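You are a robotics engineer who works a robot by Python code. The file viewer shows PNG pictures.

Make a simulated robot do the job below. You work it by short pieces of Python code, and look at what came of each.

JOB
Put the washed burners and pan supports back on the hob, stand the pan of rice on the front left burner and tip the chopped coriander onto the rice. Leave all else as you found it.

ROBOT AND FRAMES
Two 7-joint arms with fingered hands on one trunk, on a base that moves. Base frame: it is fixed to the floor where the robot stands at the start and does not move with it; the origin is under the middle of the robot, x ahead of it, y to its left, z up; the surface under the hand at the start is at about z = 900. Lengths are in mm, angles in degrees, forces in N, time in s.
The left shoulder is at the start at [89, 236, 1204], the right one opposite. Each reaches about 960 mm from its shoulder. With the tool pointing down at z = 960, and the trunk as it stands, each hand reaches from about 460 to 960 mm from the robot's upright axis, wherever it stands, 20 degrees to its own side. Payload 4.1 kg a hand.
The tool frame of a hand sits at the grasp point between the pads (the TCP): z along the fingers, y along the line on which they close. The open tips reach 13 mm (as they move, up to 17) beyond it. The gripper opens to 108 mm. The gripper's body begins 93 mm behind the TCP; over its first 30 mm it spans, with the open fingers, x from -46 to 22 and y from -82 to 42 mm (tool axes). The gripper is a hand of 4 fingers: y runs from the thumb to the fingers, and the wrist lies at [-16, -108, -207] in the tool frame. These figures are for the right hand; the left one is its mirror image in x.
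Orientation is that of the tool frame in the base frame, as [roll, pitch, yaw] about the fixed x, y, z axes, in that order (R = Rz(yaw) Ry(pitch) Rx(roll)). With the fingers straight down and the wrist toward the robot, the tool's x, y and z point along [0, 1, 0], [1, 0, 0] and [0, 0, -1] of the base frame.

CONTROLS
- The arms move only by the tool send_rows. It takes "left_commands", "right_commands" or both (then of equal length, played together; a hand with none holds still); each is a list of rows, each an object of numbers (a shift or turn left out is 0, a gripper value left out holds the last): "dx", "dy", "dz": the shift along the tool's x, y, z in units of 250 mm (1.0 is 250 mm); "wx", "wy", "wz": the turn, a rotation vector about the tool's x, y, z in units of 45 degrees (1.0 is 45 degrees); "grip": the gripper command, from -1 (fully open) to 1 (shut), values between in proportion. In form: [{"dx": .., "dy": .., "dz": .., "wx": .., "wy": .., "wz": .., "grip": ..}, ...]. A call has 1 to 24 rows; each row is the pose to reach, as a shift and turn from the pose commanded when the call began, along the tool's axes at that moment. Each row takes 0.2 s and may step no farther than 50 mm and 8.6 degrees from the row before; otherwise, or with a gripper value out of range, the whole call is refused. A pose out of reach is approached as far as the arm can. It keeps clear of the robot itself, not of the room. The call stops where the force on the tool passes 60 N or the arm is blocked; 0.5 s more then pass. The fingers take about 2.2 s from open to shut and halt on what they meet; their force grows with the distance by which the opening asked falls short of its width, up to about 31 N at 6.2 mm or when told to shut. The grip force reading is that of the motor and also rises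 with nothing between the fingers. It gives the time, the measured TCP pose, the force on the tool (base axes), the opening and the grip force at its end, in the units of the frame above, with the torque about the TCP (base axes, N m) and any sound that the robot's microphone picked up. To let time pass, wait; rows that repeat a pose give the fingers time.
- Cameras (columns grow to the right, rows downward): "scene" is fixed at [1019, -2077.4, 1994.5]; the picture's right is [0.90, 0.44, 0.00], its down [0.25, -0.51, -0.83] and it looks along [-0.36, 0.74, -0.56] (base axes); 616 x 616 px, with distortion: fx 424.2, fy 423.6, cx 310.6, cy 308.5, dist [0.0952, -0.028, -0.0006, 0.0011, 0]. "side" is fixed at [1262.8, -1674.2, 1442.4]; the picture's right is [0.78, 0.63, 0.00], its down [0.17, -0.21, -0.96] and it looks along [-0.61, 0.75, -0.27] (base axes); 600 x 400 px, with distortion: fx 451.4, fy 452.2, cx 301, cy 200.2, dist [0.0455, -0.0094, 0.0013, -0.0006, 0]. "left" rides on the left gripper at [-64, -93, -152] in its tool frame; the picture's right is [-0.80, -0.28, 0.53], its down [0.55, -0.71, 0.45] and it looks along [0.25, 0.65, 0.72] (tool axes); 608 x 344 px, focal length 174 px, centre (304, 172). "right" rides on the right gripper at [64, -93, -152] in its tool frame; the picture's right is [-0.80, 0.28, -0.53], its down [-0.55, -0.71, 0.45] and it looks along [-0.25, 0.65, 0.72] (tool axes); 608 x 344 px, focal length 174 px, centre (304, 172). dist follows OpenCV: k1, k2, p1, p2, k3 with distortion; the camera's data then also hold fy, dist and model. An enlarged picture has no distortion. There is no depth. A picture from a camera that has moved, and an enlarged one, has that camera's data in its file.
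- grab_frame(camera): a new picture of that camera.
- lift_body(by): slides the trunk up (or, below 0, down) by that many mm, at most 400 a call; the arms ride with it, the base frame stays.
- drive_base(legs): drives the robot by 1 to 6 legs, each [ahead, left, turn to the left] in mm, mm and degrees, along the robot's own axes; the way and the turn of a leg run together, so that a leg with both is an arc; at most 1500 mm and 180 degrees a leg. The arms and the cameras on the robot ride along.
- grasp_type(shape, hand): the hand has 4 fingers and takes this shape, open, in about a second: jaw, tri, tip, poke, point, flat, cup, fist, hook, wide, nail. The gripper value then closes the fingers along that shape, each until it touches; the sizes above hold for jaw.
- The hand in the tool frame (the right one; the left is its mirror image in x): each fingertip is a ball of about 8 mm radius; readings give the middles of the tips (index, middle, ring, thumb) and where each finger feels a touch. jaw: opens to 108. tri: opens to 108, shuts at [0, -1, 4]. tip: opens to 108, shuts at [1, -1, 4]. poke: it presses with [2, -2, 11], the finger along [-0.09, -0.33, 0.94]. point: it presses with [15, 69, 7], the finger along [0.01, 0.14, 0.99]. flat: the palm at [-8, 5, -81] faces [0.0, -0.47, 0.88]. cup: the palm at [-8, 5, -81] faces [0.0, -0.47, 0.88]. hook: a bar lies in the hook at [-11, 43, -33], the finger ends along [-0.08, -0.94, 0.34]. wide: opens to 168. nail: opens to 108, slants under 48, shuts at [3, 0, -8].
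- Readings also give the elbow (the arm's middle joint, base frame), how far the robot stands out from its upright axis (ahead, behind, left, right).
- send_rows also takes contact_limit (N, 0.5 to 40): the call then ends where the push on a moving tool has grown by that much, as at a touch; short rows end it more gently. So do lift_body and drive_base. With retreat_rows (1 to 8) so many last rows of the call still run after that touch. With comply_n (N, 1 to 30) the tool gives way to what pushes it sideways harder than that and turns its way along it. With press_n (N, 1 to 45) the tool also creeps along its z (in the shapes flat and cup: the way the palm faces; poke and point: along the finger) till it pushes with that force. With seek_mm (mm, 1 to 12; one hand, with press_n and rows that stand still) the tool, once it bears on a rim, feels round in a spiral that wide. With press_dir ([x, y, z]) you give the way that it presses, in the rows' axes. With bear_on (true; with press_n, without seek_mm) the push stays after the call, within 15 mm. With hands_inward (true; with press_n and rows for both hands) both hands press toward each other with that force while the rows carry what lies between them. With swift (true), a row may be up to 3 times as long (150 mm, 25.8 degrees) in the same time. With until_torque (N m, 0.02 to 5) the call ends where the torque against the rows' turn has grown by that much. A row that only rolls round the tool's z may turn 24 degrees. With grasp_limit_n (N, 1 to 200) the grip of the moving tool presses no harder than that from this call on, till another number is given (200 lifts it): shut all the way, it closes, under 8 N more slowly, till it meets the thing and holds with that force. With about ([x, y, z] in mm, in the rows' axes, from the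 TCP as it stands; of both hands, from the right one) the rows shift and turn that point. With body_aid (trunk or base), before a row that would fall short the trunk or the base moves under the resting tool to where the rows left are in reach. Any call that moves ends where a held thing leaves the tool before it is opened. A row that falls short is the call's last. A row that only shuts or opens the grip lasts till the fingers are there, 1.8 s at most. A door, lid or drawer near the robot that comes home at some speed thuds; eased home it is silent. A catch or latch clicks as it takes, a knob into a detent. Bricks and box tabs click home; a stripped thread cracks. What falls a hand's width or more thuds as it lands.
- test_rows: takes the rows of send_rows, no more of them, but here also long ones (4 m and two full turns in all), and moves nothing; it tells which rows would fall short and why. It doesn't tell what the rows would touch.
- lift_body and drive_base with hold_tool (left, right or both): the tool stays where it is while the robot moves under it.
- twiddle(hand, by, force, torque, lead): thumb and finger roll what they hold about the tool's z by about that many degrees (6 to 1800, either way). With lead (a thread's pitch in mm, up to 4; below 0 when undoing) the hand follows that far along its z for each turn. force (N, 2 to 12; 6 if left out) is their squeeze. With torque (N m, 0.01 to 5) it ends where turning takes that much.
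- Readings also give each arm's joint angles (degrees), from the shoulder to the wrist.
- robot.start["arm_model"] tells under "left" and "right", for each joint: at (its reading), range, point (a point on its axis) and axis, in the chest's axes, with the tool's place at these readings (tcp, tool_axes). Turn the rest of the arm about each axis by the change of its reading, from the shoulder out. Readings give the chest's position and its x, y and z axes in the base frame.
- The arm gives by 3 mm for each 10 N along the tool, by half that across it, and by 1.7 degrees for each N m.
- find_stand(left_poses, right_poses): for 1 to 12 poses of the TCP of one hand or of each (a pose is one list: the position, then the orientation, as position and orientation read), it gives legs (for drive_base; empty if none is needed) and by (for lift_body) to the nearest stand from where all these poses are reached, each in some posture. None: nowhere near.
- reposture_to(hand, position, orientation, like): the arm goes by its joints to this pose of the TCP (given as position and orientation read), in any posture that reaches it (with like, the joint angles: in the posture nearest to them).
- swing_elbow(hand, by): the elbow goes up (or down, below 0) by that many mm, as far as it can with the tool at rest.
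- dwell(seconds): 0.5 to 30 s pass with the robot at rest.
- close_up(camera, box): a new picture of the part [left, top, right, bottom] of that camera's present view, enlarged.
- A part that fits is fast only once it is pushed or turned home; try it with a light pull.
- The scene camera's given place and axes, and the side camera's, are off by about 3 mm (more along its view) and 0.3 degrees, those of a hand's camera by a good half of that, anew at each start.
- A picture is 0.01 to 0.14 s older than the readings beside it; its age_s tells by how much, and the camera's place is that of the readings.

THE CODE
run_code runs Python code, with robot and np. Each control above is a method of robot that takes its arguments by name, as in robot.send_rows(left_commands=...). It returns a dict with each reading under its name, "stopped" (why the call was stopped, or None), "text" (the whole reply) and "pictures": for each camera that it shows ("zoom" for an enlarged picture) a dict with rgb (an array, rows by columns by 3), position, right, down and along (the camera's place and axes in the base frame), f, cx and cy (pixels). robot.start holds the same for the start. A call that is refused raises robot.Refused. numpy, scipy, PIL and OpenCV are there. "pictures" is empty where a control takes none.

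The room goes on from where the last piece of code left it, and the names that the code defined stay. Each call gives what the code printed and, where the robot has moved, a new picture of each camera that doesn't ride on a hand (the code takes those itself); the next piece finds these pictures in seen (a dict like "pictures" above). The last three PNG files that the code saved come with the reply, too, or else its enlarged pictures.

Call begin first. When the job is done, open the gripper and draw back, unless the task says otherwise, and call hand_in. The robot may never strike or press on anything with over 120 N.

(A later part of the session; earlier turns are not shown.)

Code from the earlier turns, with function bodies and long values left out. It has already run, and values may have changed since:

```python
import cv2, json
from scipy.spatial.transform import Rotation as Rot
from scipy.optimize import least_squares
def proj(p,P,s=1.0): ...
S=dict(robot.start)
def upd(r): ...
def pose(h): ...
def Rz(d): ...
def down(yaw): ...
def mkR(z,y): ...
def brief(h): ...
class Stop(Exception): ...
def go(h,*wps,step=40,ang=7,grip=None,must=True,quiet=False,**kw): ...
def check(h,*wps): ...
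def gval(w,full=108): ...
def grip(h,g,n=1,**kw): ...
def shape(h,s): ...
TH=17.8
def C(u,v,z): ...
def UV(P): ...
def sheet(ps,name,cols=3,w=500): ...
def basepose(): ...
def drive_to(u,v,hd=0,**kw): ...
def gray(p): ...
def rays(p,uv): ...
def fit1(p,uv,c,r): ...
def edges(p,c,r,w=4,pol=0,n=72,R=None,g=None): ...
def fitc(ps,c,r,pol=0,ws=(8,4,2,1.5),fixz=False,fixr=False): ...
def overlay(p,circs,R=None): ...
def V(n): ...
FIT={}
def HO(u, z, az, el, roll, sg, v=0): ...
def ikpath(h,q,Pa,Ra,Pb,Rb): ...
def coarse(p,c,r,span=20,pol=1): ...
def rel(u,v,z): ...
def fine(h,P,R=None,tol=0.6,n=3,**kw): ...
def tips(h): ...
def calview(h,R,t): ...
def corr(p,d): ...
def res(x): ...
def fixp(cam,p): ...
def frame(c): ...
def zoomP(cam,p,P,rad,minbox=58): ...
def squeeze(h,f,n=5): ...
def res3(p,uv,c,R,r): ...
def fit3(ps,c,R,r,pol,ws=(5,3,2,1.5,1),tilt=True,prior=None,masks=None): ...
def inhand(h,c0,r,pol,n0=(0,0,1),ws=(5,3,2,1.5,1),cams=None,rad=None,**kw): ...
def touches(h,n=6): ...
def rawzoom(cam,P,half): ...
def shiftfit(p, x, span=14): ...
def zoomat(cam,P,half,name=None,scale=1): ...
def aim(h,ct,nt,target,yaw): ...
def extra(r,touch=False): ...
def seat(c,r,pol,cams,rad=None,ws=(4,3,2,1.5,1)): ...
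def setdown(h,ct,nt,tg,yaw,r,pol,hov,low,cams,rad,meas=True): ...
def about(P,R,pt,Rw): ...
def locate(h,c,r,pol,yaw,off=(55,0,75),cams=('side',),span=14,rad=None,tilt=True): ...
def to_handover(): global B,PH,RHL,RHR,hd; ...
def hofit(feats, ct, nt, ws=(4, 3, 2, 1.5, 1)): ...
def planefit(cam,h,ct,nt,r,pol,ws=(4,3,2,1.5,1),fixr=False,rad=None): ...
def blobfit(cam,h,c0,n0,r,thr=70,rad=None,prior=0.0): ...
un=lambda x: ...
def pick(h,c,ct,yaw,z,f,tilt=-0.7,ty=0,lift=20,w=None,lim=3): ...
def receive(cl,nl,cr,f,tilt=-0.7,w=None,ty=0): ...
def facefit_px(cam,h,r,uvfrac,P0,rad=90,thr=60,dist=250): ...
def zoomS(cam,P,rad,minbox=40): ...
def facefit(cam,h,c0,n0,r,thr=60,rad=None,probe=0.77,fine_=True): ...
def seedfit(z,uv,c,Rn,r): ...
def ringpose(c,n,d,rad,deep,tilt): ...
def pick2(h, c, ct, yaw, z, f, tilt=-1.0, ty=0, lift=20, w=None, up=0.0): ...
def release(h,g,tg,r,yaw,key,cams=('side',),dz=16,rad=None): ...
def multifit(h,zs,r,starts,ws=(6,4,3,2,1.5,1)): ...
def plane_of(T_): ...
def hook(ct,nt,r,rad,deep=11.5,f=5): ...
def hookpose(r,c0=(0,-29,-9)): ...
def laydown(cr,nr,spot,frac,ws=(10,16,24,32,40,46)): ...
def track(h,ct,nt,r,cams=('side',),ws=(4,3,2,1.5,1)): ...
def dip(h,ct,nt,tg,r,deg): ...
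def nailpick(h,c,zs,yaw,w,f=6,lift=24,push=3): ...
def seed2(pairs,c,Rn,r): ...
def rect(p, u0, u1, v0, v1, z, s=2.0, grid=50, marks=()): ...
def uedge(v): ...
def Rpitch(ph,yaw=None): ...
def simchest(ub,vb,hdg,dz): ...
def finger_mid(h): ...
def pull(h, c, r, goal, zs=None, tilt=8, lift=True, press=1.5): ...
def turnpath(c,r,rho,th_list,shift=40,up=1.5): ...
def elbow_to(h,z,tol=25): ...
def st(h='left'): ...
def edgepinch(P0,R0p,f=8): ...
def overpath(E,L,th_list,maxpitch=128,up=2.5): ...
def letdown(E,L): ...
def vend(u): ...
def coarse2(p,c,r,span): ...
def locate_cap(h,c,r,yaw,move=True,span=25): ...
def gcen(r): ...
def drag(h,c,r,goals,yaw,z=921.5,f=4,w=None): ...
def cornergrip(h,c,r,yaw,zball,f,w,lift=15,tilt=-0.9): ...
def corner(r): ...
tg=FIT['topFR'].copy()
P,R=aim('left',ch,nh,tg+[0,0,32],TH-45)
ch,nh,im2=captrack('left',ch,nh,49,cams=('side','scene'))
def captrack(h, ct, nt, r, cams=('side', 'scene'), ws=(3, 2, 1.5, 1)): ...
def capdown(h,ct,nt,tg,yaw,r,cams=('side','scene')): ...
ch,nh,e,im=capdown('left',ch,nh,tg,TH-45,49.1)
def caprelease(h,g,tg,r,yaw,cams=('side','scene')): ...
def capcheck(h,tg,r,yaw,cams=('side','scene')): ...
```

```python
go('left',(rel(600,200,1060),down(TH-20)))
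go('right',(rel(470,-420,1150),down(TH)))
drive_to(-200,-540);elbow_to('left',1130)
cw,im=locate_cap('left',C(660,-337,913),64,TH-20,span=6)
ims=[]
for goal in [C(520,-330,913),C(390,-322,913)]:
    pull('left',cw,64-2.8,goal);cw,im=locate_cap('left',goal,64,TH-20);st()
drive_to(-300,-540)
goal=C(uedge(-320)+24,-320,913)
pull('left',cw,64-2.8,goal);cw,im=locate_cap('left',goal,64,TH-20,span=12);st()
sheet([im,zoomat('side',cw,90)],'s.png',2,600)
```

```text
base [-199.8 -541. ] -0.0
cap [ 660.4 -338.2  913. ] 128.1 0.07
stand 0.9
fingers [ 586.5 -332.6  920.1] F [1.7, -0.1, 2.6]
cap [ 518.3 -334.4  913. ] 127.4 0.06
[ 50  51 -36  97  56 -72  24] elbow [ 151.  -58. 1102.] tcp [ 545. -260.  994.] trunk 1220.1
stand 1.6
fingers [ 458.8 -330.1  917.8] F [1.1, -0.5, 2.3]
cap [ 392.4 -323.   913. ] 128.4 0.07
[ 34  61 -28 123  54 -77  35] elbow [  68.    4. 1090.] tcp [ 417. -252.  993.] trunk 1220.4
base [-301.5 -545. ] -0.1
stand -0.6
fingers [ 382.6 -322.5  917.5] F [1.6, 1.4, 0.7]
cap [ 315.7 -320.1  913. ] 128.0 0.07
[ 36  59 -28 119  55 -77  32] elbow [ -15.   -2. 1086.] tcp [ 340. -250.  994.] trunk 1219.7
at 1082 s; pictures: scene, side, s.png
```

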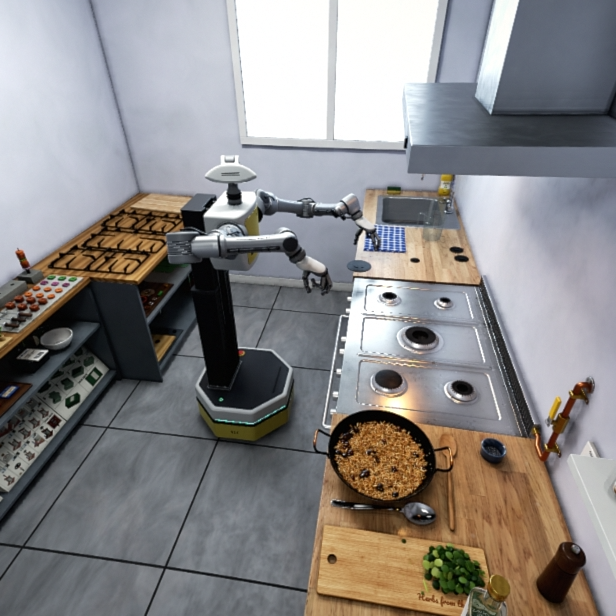

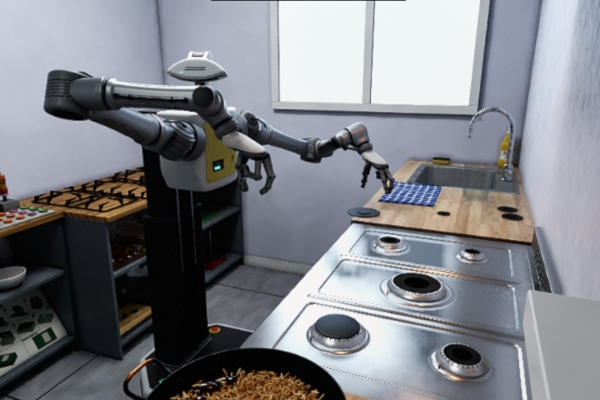

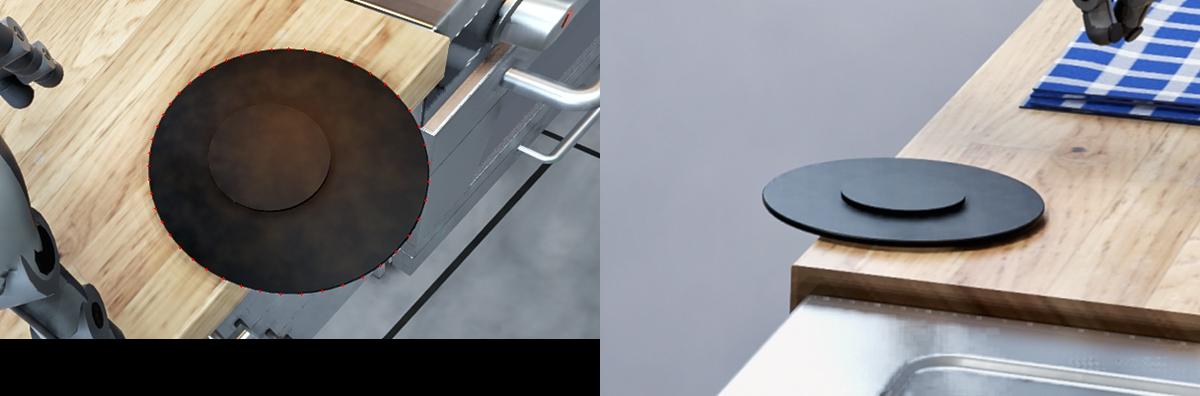

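```python
def to_level(P0):
    ub=UV(basepose()[0])[0]
    grip('left',gval(30));v=UV(P0)[1]
    go('left',(C(310,v,1040),Rpitch(75)));elbow_to('left',1090)
    for P,ph,ez in [(C(260,v,1010),55,1030),(C(220,v,970),35,980),(P0+C(-55,0,0),15,940)]:
        go('left',(P,Rpitch(ph)),step=25,ang=6);elbow_to('left',ez,45)
    st()
def raise_cap(c,r,rho,ths=(5,10,15,20,25,30,35,40),rest=(50,60,70,80,90)):
    go('left',*turnpath(c,r,rho,ths),step=5,ang=3);T_=touches('left',1)
    if T_[3] is None: raise Stop('lost')
    a=zoomat('side',pose('left')[0],r+25)
    go('left',*turnpath(c,r,rho,rest),step=8,ang=4);go('left',(pose('left')[0]+[0,0,8],None),step=4);touches('left',2);brief('left')
    return [a,zoomat('side',pose('left')[0]-[0,0,rho],r+25)]
drive_to(-335,-540)
P0,R0p=turnpath(cw,64,41.5,[1])[0]
to_level(P0)
ims=edgepinch(P0,R0p,16)
ims=ims[2:3]+raise_cap(cw,64,41.5)
sheet(ims,'s.png',3,460)
```

```text
base [-329.9 -535.2] -0.1
[  4  45 -49 105 -96 -61 126] elbow [-211.  -44.  933.] tcp [ 215. -319.  916.] trunk 1220.3
[array([ 280. , -326.9,  936.9]), array([ 281.1, -309.6,  938. ]), array([ 211.4, -290.8,  925.1]), array([ 267.4, -317.3,  893.9])]
squeeze 1 w 7.7 gf 15.9 F [-0.6, -1.7, 0.7] tips [[-8.3, 8.8, 3.0], [9.8, 8.6, 3.1], [26.5, -4.7, -70.7], [-1.0, -7.8, 2.1]] touch ['left_touch: [[-9.2, 3.7, 3.6], [10.2, 3.1, 4.2], -, [-0.5, -3.8, 0.6]]']
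touch [array([-8.6,  3.9,  2.7]), array([8.5, 2.3, 3.9]), None, array([-1.4, -2.2,  1.8])]
touch [array([-10.1,   4.2,   2.6]), array([8.8, 2.8, 3. ]), None, array([-0.5, -1.6,  2. ])]
left P [ 499.  -177.6 1031.7] O [-179.9   -0.2  106.8] F [ 0.8 -0.3 -3.3] T [-0.01, 0.01, 0.0] w 6.0 gf 16.0 q [ 60  48 -47 100  46 -82  54]
at 1112 s; pictures: scene, side, s.png
```

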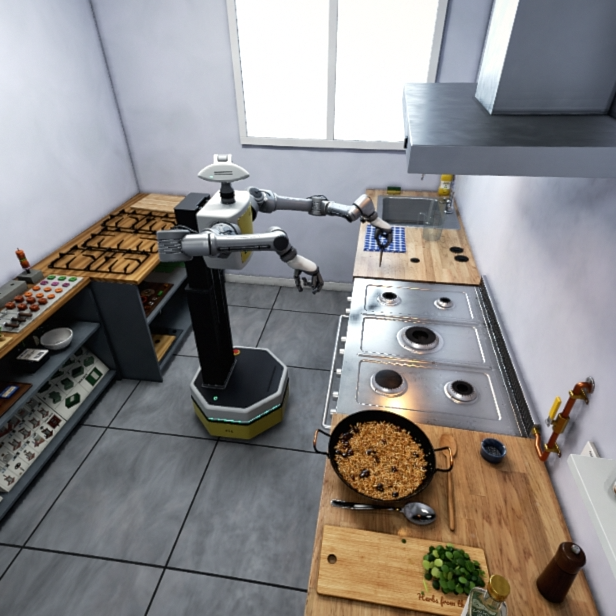

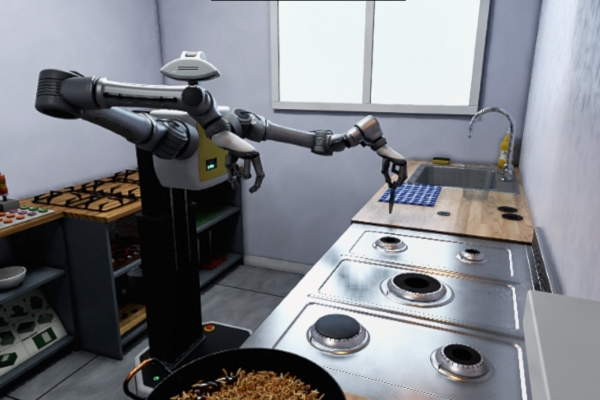

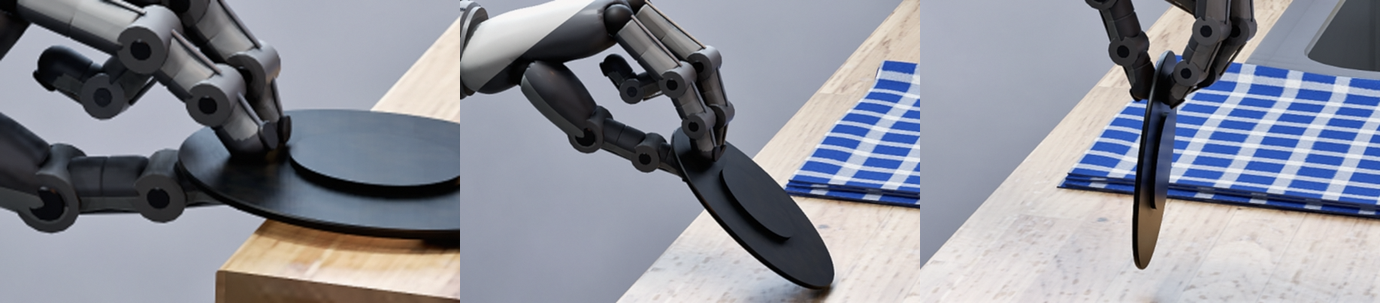

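```python
go('left',(pose('left')[0]+[0,0,28],None),step=8)
r=upd(robot.drive_base(legs=[[150,0,0]],hold_tool='left'));extra(r)
go('left',(C(470,-380,1060),None),step=15)
drive_to(-120,-1020);st();touches('left',1)
def hang(r,rho,cams=('side','scene')):
    P,R=pose('left');c=P+R@np.array([0.3,0,3.5+rho]);Rn=R@mkR([0,1,0],[0,0,1]);z=zoomS('left',c,r+12)
    cc,RR,k=fit3([z],c-R[:,1]*0,Rn,r,1,ws=(5,3,2,1.5,1),tilt=False,prior=3)
    print('hang',R.T@(cc-P),k);return R.T@(cc-P),[overlay(q,[np.r_[cc,r]],RR) for q in [z]+[zoomat(k,c,r+20) for k in cams]]
cwt,im=hang(64,41.5)
sheet(im,'s.png',3,460)
```

```text
base [ -124.1 -1012.7] 0.1
[ 59  49 -47 121  46 -96  69] elbow [ 265. -554. 1139.] tcp [ 526. -853. 1060.] trunk 1220.1
touch [array([-8. ,  4.2,  2.1]), array([10.4,  2.6,  3.3]), None, array([-1.3, -1.7,  2.8])]
hang [ 0.2 -0.  36.2] 24
at 1123 s; pictures: scene, side, s.png
```

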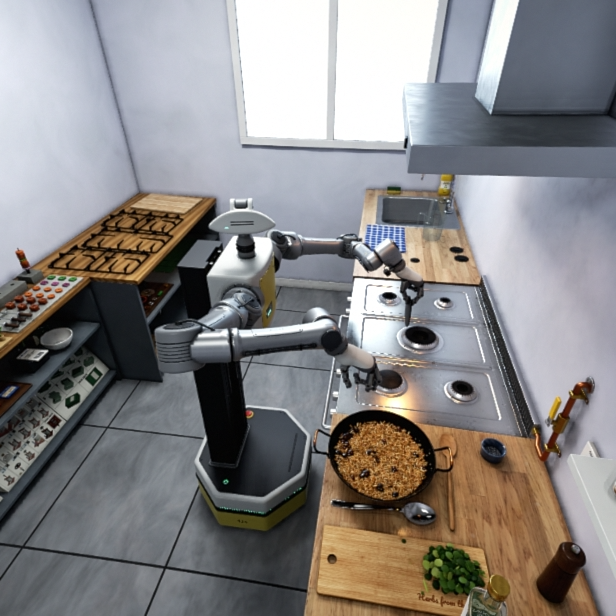

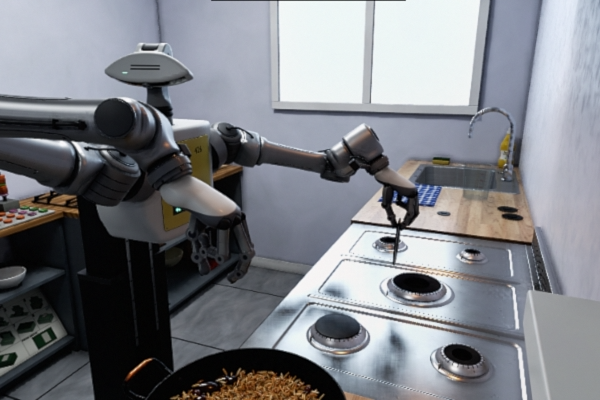

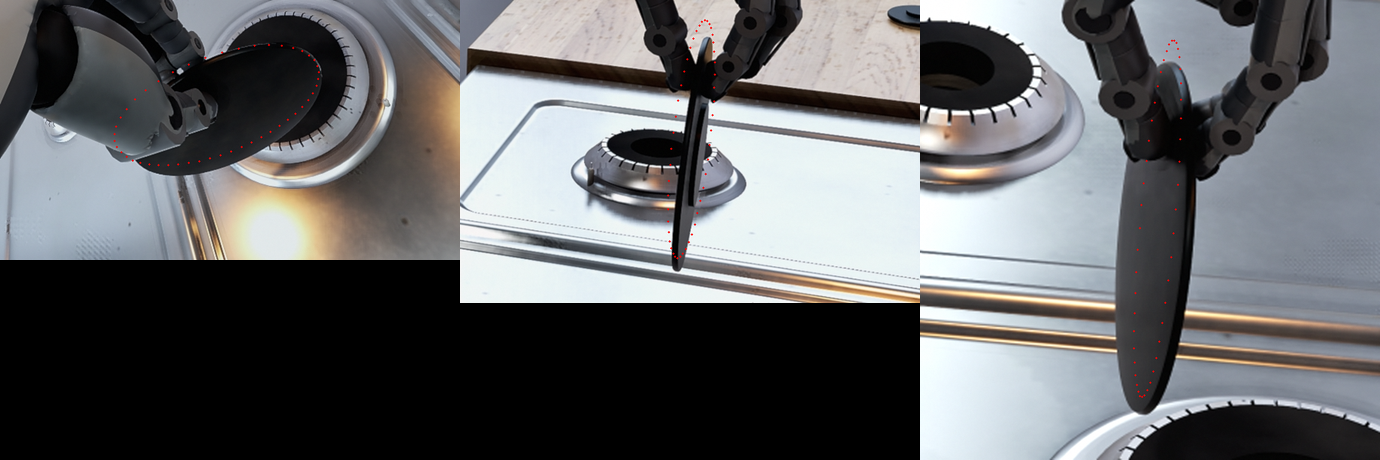

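```python
_mkR=mkR
def mkR(z,y):
    z=np.array(z,float);y=np.array(y,float)
    if abs(z@y)/np.linalg.norm(z)/np.linalg.norm(y)>0.95: y=np.array([0,0,1.]) if abs(y[2])<0.5 else np.array([1,0,0.])
    return _mkR(z,y)
go('left',(C(490,-760,1045),None),step=15)
P,R=pose('left');c=P+R@np.array([0.3,-2,45.]);zz=zoomS('left',c,76)
ct,nt,im=captrack('left',[0.3,0.5,45],np.array([0.07,1,0.0]),63.7,ws=(5,3,2,1.5))
sheet(im,'s.png',3,460)
```

```text
cap [ 0.9 -0.3 46.5] [ 6.7 99.7  3.3] 130 / 213
at 1125 s; pictures: scene, side, s.png
```

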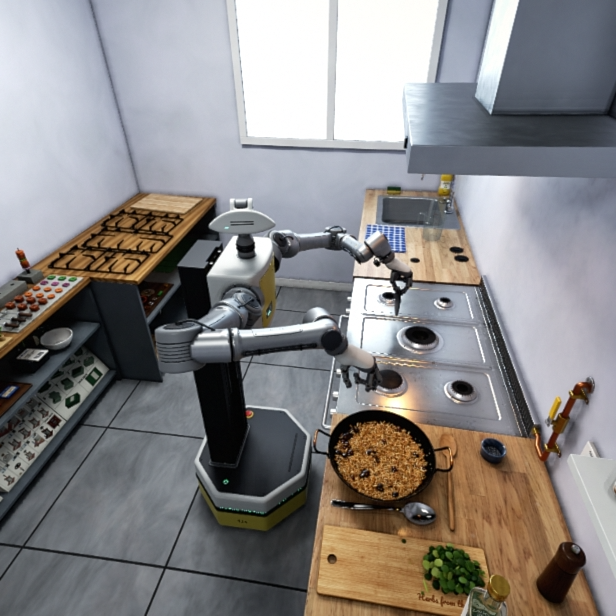

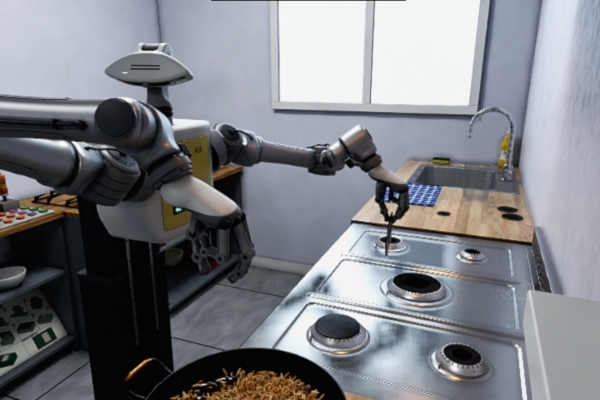

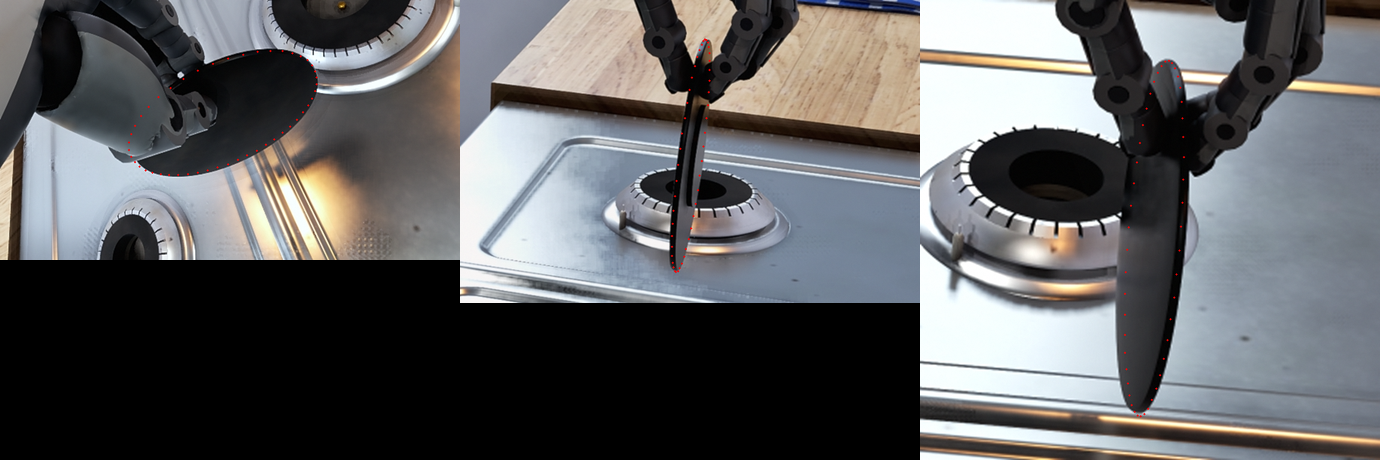

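```python
def leanpath(ct,nt,r,H,ud,ths,maxp=128,up=0.5):
    pin=np.array([0.3,0.3,3.3]);nt=nt/np.linalg.norm(nt);d=np.array([0,0,1.]);d=d-nt*(d@nt);d/=np.linalg.norm(d)
    Ht=ct+d*r+nt*2.3;Mt=np.stack([nt,d,np.cross(nt,d)],1);out=[];Z=np.array([0,0,1.])
    def RW(th):
        a=np.radians(th);n=np.sin(a)*ud+np.cos(a)*Z;dw=np.cos(a)*ud-np.sin(a)*Z;return np.stack([n,dw,np.cross(n,dw)],1)@Mt.T
    for th in ths:
        Rc=RW(th);pw=H+Z*up+Rc@(pin-Ht);R=RW(min(th,maxp));out.append((pw-R@pin,R))
    return out
tg=FIT['topCC'].copy();tg[2]=919.2;ud=Rz(TH-1)@[1,0,0.]
H=tg-ud*56
check('left',*leanpath(ct,nt,63.9,H,ud,[90,110,128,150],up=5))
go('left',*leanpath(ct,nt,63.9,H,ud,[90],up=25),step=15)
go('left',*leanpath(ct,nt,63.9,H,ud,[100,110,120,126],up=14),step=10,ang=4);st()
Pq,Rq=leanpath(ct,nt,63.9,H,ud,[126],up=8)[0];fine('left',Pq,Rq)
a=zoomat('side',tg+[0,0,25],80)
r=go('left',(Pq-[0,0,14],Rq),step=1.5,contact_limit=1.2,must=False,quiet=True);print('touch at',pose('left')[0][2]-Pq[2]+8,r['stopped']);brief('left')
sheet([a,zoomat('side',tg+[0,0,25],80),zoomat('scene',tg+[0,0,25],80)],'s.png',3,460)
```

```text
every row is in reach
left fingertips at the last pose, as now bent (base frame): [[868.0, -653.0, 975.0], [864.0, -635.0, 976.0], [892.0, -608.0, 1042.0], [854.0, -649.0, 986.0]]
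[  74   33  -49   74   73 -102   45] elbow [ 333. -672. 1176.] tcp [ 592. -877. 1024.] trunk 1220.9
touch at 7.728328947274122 stopped in row 3 (left hand): the force on the tool changed by as much as was asked; the commanded pose now lies on the row's line, as far along as the tool got
left P [ 831.9 -654.7 1018.4] O [-146.     2.3  103.9] F [ 0.9  0.  -1.7] T [0.02, -0.08, 0.01] w 5.1 gf 16.1 q [  73   33  -49   74   73 -101   45]
at 1133 s; pictures: scene, side, s.png
```

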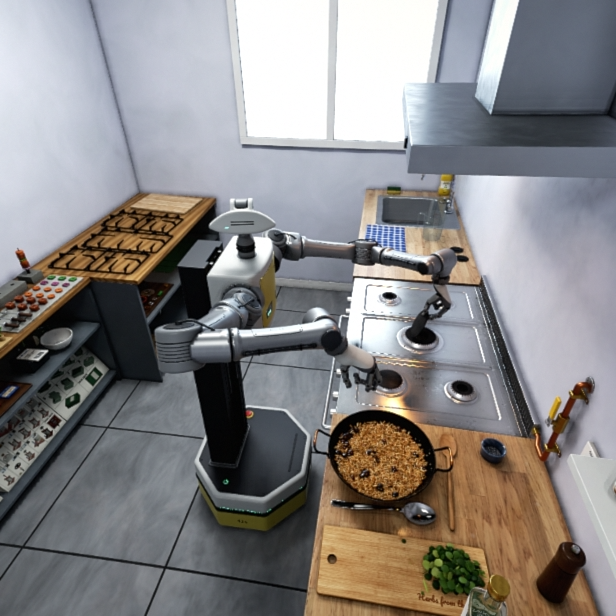

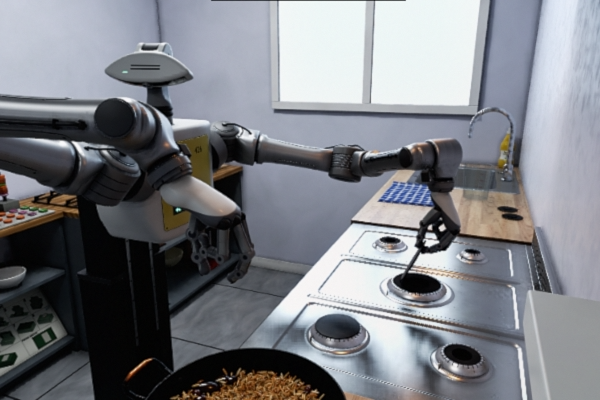

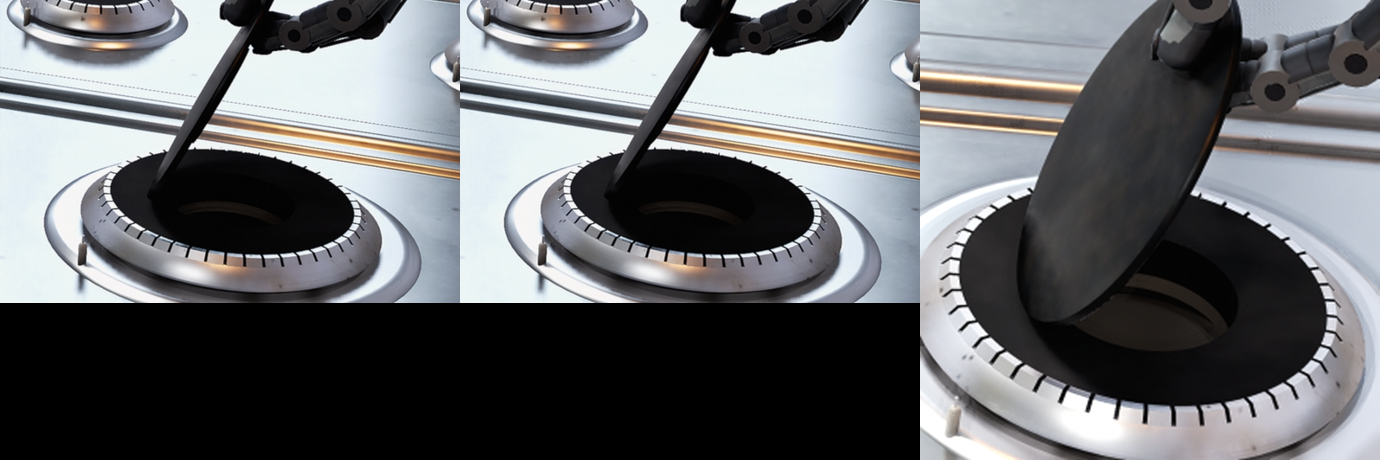

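```python
P,R=pose('left')
go('left',(P+[0,0,4],None),(P+[0,0,4]-ud*15,None),step=3)
r=go('left',(P-[0,0,4]-ud*15,None),step=1.5,contact_limit=1.0,must=False,quiet=True);brief('left');print(pose('left')[0]-P)
za=zoomat('side',tg-ud*30+[0,0,10],45);zb=zoomat('scene',tg-ud*30+[0,0,10],50)
def mark(z,pts):
    im=np.ascontiguousarray(np.asarray(z['rgb']).astype(np.uint8).copy())
    for u,v in proj(z,np.array(pts)): cv2.drawMarker(im,(int(round(u)),int(round(v))),(255,0,0),cv2.MARKER_CROSS,7)
    return im
mk=[tg-ud*k for k in(40,48,56,64)]
sheet([mark(za,mk),mark(zb,mk)],'s.png',2,600)
```

```text
left P [ 818.8 -660.1 1020.1] O [-146.1    2.2  103.7] F [-0.5  0.  -3.6] T [0.03, -0.02, -0.03] w 5.1 gf 15.9 q [  72   34  -48   78   73 -102   48]
[-13.1  -5.4   1.7]
at 1136 s; pictures: scene, side, s.png
```

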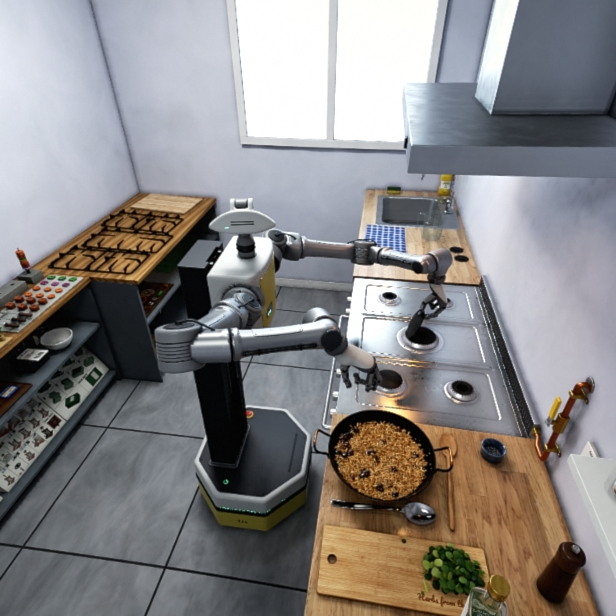

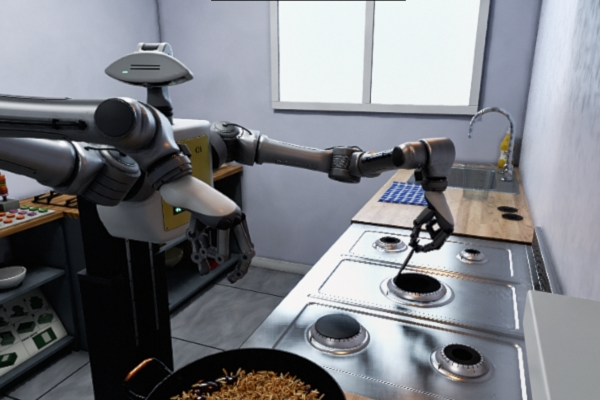

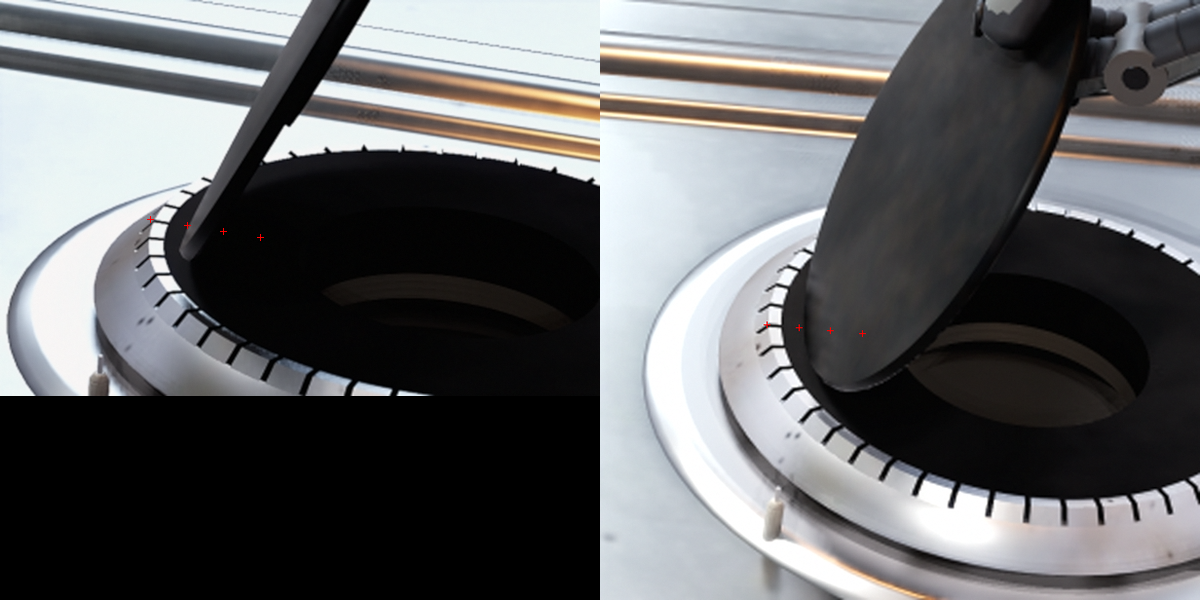

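```python
P,R=pose('left');go('left',(P+[0,0,1]-ud*6,None),step=3)
pin=np.array([0.3,0.3,3.3]);P,R=pose('left');pw=P+R@pin
H=tg-ud*55.5;v0=pw-H;L=np.hypot(v0@ud,v0[2]);print(UV(v0),L)
L=105.5;a0=np.degrees(np.arccos((v0@ud)/L));print(a0)
wp=[(H+L*(ud*np.cos(np.radians(a))+np.array([0,0,np.sin(np.radians(a))]))+[0,0,1.0]-R@pin,R) for a in np.linspace(a0,45,5)]
go('left',*wp,step=4);brief('left')
mk=[tg-ud*k for k in(40,48,56,64)]
sheet([mark(zoomat('side',tg-ud*15+[0,0,20],60),mk),mark(zoomat('scene',tg-ud*15+[0,0,20],65),mk)],'s.png',2,600)
```

```text
[38.3 -1.4 97.3] 104.5764043797872
68.67410111838872
left P [ 847.  -648.7  999.1] O [-145.9    2.3  103.8] F [-0.3  1.1 -1.5] T [0.01, 0.04, -0.01] w 5.7 gf 15.8 q [ 74  31 -51  68  73 -98  42]
at 1141 s; pictures: scene, side, s.png
```

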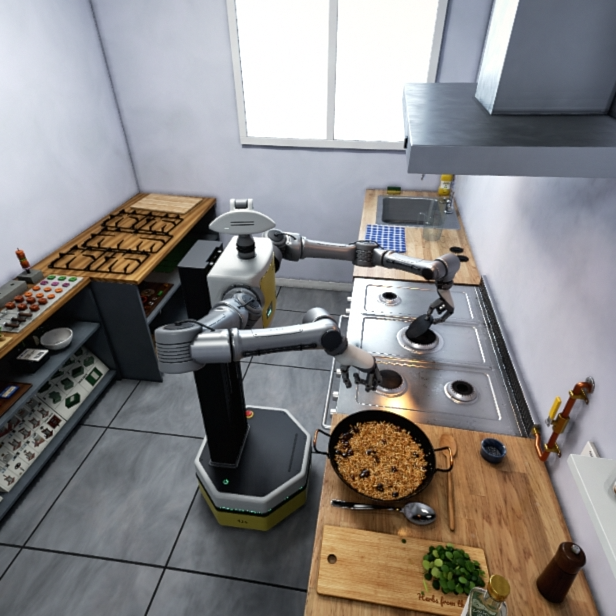

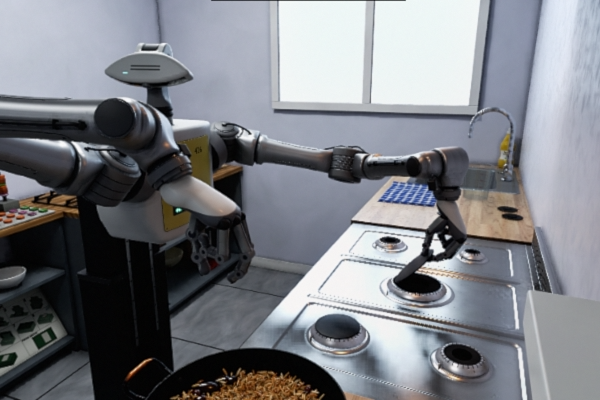

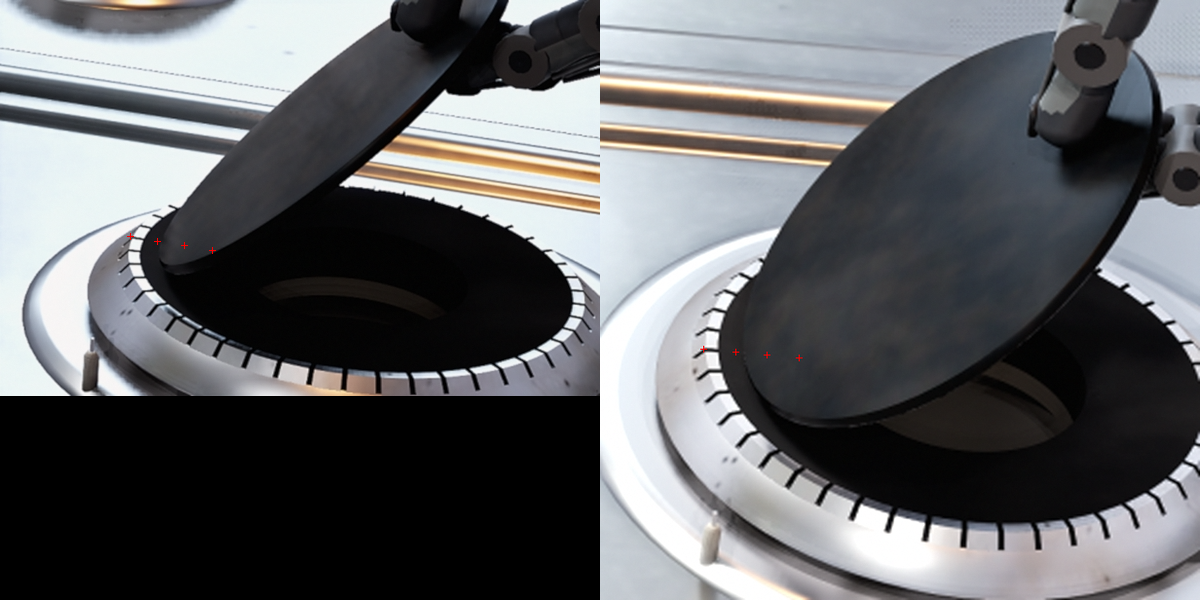

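```python
wp=[(H-ud*s_+L*(ud*np.cos(np.radians(a))+np.array([0,0,np.sin(np.radians(a))]))+[0,0,1.0]-R@pin,R) for a,s_ in zip(np.linspace(42,28,5),np.linspace(1,9,5))]
go('left',*wp,step=4);brief('left')
ims=[mark(zoomat('scene',tg+[0,0,15],75),mk)]
def letdown2(ud,zs,slide=34):
    grip('left',gval(13))
    P,R=pose('left');zf=min(tips('left')[:2,2])
    r=go('left',(P+ud*9-[0,0,zf-(zs+13)],R),step=3,contact_limit=4,must=False,quiet=True)
    a=zoomat('side',P-ud*40,75)
    P,R=pose('left');go('left',(P+ud*slide,R),step=4)
    go('left',(P+ud*(slide+2)+[0,0,50],R),step=12)
    return [a]
ims+=letdown2(ud,919.2)
go('left',(tg+C(20,80,110),down(TH-30)))
ims+=capcheck('left',tg,63.6,TH-45)
sheet(ims,'s.png',3,460)
```

```text
left P [ 855.3 -646.7  972.1] O [-145.9    2.1  103.6] F [-0.6  0.8 -1.2] T [-0.02, 0.15, -0.02] w 6.3 gf 15.8 q [ 73  29 -52  64  71 -96  39]
cap [-72.2  -5.3  77.9] [-2.2 -3.2 99.9] 130 / 170
cap off [-3.4  2.9  2.5] tilt [-2.  -0.4]
at 1155 s; pictures: scene, side, s.png
```

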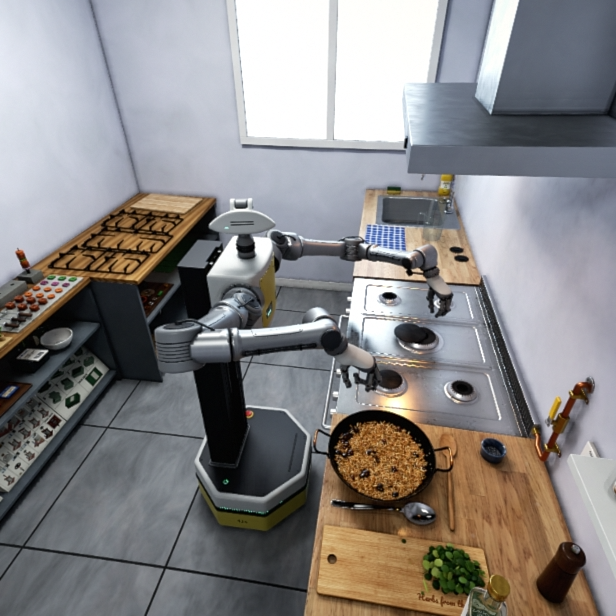

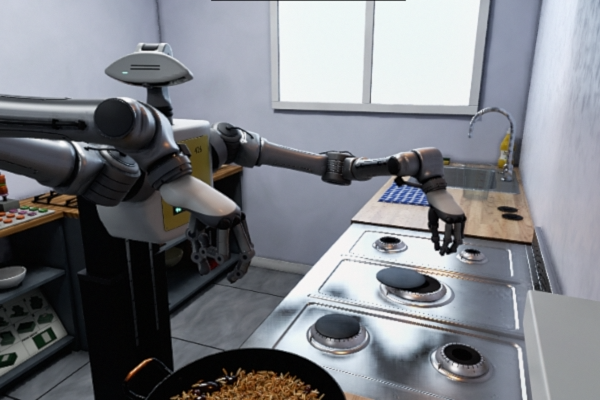

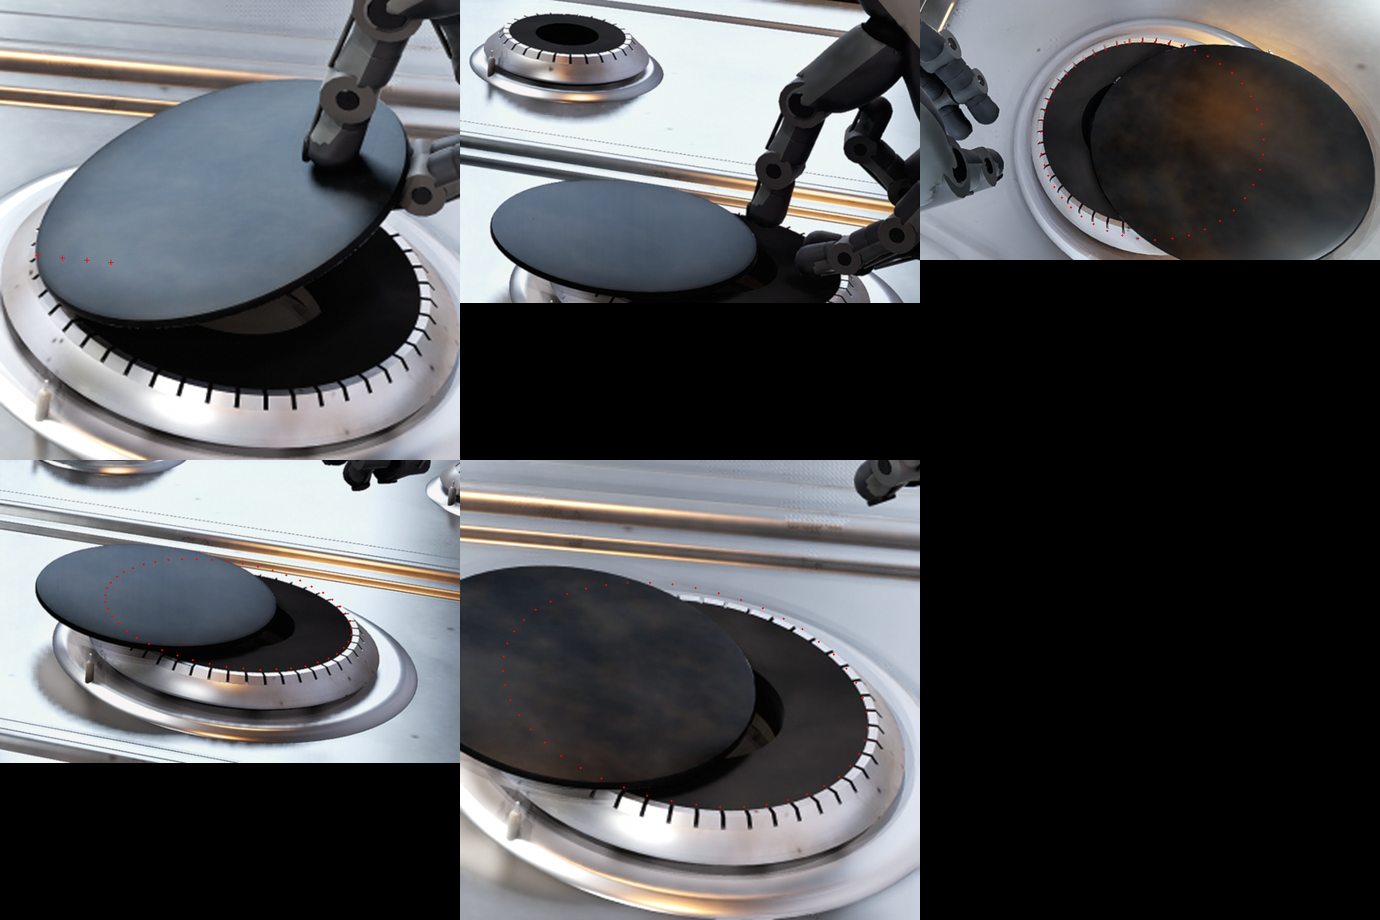

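```python
c0=tg-ud*42+[0,0,8.5];shape('left','wide');grip('left',gval(142,168))
R=down(TH-90);go('left',(c0-R@np.array([-75,0,90.]),R));P,R=pose('left')
zz=zoomS('left',c0,85);c1=coarse2(zz,c0,63.5,12);x,e=fitc([zz],c1,63.5,1,ws=(2,1.5,1),fixz=True);print(UV(x[:3]-tg),2*x[3],e)
ct,nt,im=captrack('left',R.T@(x[:3]-[0,0,2]-P),[0,0,1],63.5)
cw=P+R@ct;print(UV(cw-tg))
sheet([overlay(zz,[x])]+im[1:],'s.png',3,460)
```

```text
[-41.    5.6   8.5] 124.58239632883674 0.17547976632964435
cap [-73.2  -2.7  94.6] [  1.1   0.6 100. ] 209 / 262
[-40.8   5.2   4.4]
at 1160 s; pictures: scene, side, s.png
```

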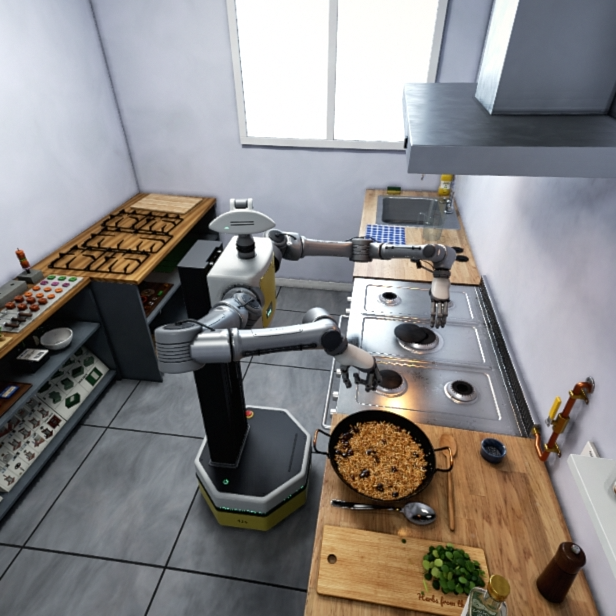

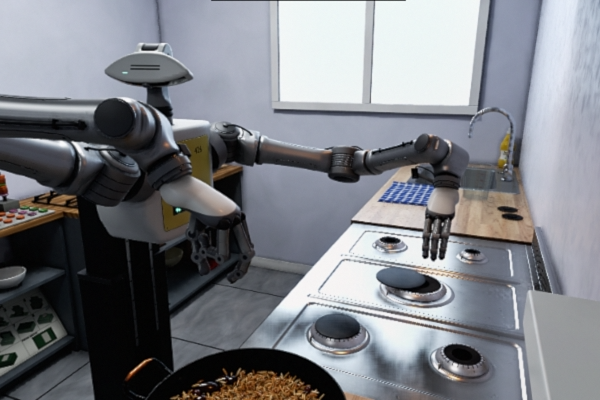

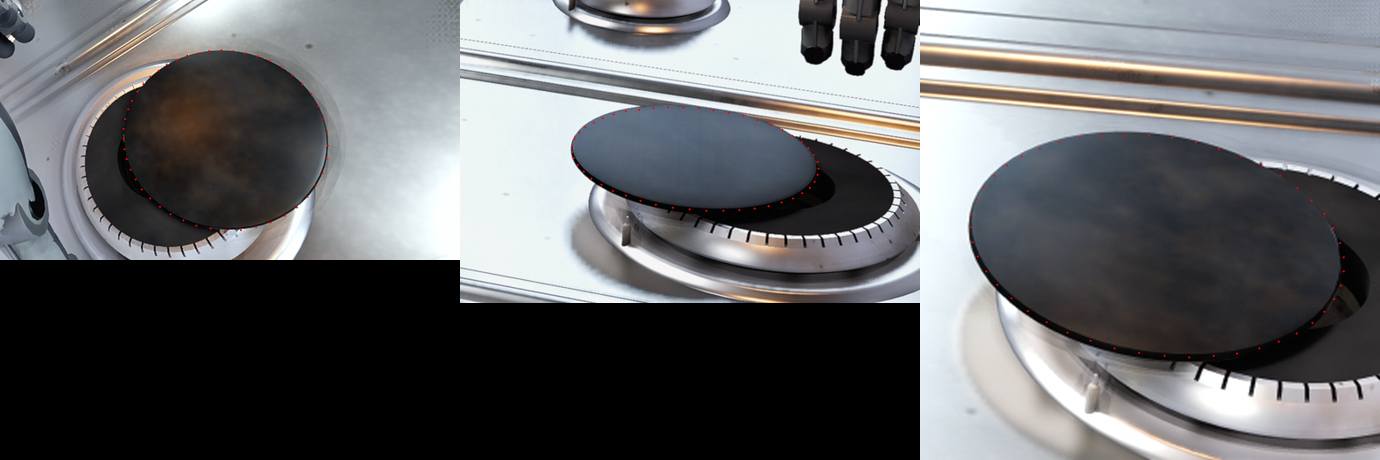

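```python
import inspect
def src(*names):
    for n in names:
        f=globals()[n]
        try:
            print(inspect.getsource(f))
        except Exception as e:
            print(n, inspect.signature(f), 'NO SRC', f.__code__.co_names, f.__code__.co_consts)
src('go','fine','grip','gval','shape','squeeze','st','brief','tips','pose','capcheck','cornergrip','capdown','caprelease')
print(S['text'])
```

```text
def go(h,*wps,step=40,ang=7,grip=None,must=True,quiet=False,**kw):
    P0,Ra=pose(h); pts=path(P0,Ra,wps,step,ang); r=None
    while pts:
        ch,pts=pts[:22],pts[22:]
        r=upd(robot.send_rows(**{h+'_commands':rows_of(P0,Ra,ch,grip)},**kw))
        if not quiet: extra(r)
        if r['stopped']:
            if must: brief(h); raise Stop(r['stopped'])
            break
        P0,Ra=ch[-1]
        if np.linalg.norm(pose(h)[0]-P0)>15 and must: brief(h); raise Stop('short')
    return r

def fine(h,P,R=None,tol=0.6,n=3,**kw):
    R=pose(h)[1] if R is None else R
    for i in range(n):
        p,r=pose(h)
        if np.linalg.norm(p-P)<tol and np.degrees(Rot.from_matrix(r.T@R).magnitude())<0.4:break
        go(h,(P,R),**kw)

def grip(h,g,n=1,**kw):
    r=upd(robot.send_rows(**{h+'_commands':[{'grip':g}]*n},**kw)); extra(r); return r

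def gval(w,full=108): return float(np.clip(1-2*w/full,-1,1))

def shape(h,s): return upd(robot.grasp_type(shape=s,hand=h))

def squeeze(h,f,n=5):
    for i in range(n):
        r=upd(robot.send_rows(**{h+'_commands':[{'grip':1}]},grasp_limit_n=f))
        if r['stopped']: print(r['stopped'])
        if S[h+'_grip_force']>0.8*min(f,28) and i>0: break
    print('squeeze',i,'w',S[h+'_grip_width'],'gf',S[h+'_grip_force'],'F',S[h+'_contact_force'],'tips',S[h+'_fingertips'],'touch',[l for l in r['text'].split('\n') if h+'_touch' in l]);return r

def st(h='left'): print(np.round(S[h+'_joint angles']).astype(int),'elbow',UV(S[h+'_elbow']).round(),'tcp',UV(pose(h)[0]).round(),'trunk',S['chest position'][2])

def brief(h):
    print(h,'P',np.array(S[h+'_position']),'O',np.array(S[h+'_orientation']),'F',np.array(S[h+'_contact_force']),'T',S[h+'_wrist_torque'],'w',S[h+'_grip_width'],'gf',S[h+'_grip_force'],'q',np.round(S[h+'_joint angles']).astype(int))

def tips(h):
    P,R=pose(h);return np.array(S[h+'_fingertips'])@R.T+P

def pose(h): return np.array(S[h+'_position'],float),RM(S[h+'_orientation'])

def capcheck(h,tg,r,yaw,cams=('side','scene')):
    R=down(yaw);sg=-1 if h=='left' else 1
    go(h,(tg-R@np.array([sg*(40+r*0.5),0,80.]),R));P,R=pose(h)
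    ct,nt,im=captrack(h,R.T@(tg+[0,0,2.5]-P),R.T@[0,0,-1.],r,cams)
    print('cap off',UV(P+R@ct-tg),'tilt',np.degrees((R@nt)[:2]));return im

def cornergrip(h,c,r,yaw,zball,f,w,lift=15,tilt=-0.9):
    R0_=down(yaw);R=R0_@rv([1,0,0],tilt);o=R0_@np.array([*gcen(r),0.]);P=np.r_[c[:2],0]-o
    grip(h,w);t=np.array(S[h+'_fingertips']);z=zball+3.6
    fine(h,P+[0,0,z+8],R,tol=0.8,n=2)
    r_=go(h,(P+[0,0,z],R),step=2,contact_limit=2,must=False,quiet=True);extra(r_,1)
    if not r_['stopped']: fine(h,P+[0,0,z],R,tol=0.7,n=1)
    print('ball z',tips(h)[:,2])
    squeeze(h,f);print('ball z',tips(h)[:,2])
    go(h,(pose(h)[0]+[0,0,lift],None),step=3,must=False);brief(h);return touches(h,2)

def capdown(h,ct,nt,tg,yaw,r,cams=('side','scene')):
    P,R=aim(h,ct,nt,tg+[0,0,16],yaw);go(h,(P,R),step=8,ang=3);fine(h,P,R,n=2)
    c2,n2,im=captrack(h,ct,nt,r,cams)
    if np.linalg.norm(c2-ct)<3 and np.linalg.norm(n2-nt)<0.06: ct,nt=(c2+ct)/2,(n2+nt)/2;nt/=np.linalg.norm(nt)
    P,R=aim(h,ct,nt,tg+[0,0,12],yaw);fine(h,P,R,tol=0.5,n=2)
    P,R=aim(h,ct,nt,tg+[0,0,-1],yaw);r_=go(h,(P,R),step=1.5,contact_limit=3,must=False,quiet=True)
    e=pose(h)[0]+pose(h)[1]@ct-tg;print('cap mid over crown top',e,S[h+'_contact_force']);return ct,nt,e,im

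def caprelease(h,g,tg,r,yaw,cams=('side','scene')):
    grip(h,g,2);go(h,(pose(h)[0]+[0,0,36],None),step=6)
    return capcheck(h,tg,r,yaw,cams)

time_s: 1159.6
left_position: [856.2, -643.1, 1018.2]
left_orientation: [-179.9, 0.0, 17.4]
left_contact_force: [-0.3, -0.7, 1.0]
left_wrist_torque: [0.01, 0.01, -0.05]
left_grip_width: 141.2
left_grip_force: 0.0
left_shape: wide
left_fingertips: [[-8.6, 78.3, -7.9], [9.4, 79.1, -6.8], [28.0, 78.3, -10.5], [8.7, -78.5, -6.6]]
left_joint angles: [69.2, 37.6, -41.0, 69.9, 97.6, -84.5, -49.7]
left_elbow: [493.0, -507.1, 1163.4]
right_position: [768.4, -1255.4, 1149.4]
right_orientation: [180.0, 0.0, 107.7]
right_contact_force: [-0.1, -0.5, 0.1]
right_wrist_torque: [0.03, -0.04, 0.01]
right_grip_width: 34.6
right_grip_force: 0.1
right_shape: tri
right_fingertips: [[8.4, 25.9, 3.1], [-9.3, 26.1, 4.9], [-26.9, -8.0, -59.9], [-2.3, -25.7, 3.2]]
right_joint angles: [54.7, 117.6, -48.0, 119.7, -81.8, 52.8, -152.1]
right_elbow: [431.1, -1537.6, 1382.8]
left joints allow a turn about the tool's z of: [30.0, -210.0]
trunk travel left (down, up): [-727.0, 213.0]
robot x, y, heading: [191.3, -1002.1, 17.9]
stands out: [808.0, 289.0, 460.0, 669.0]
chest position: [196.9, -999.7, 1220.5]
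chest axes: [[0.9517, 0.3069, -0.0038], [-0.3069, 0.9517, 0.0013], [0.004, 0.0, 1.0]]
at 1160 s; pictures: none, as the robot has not moved
```

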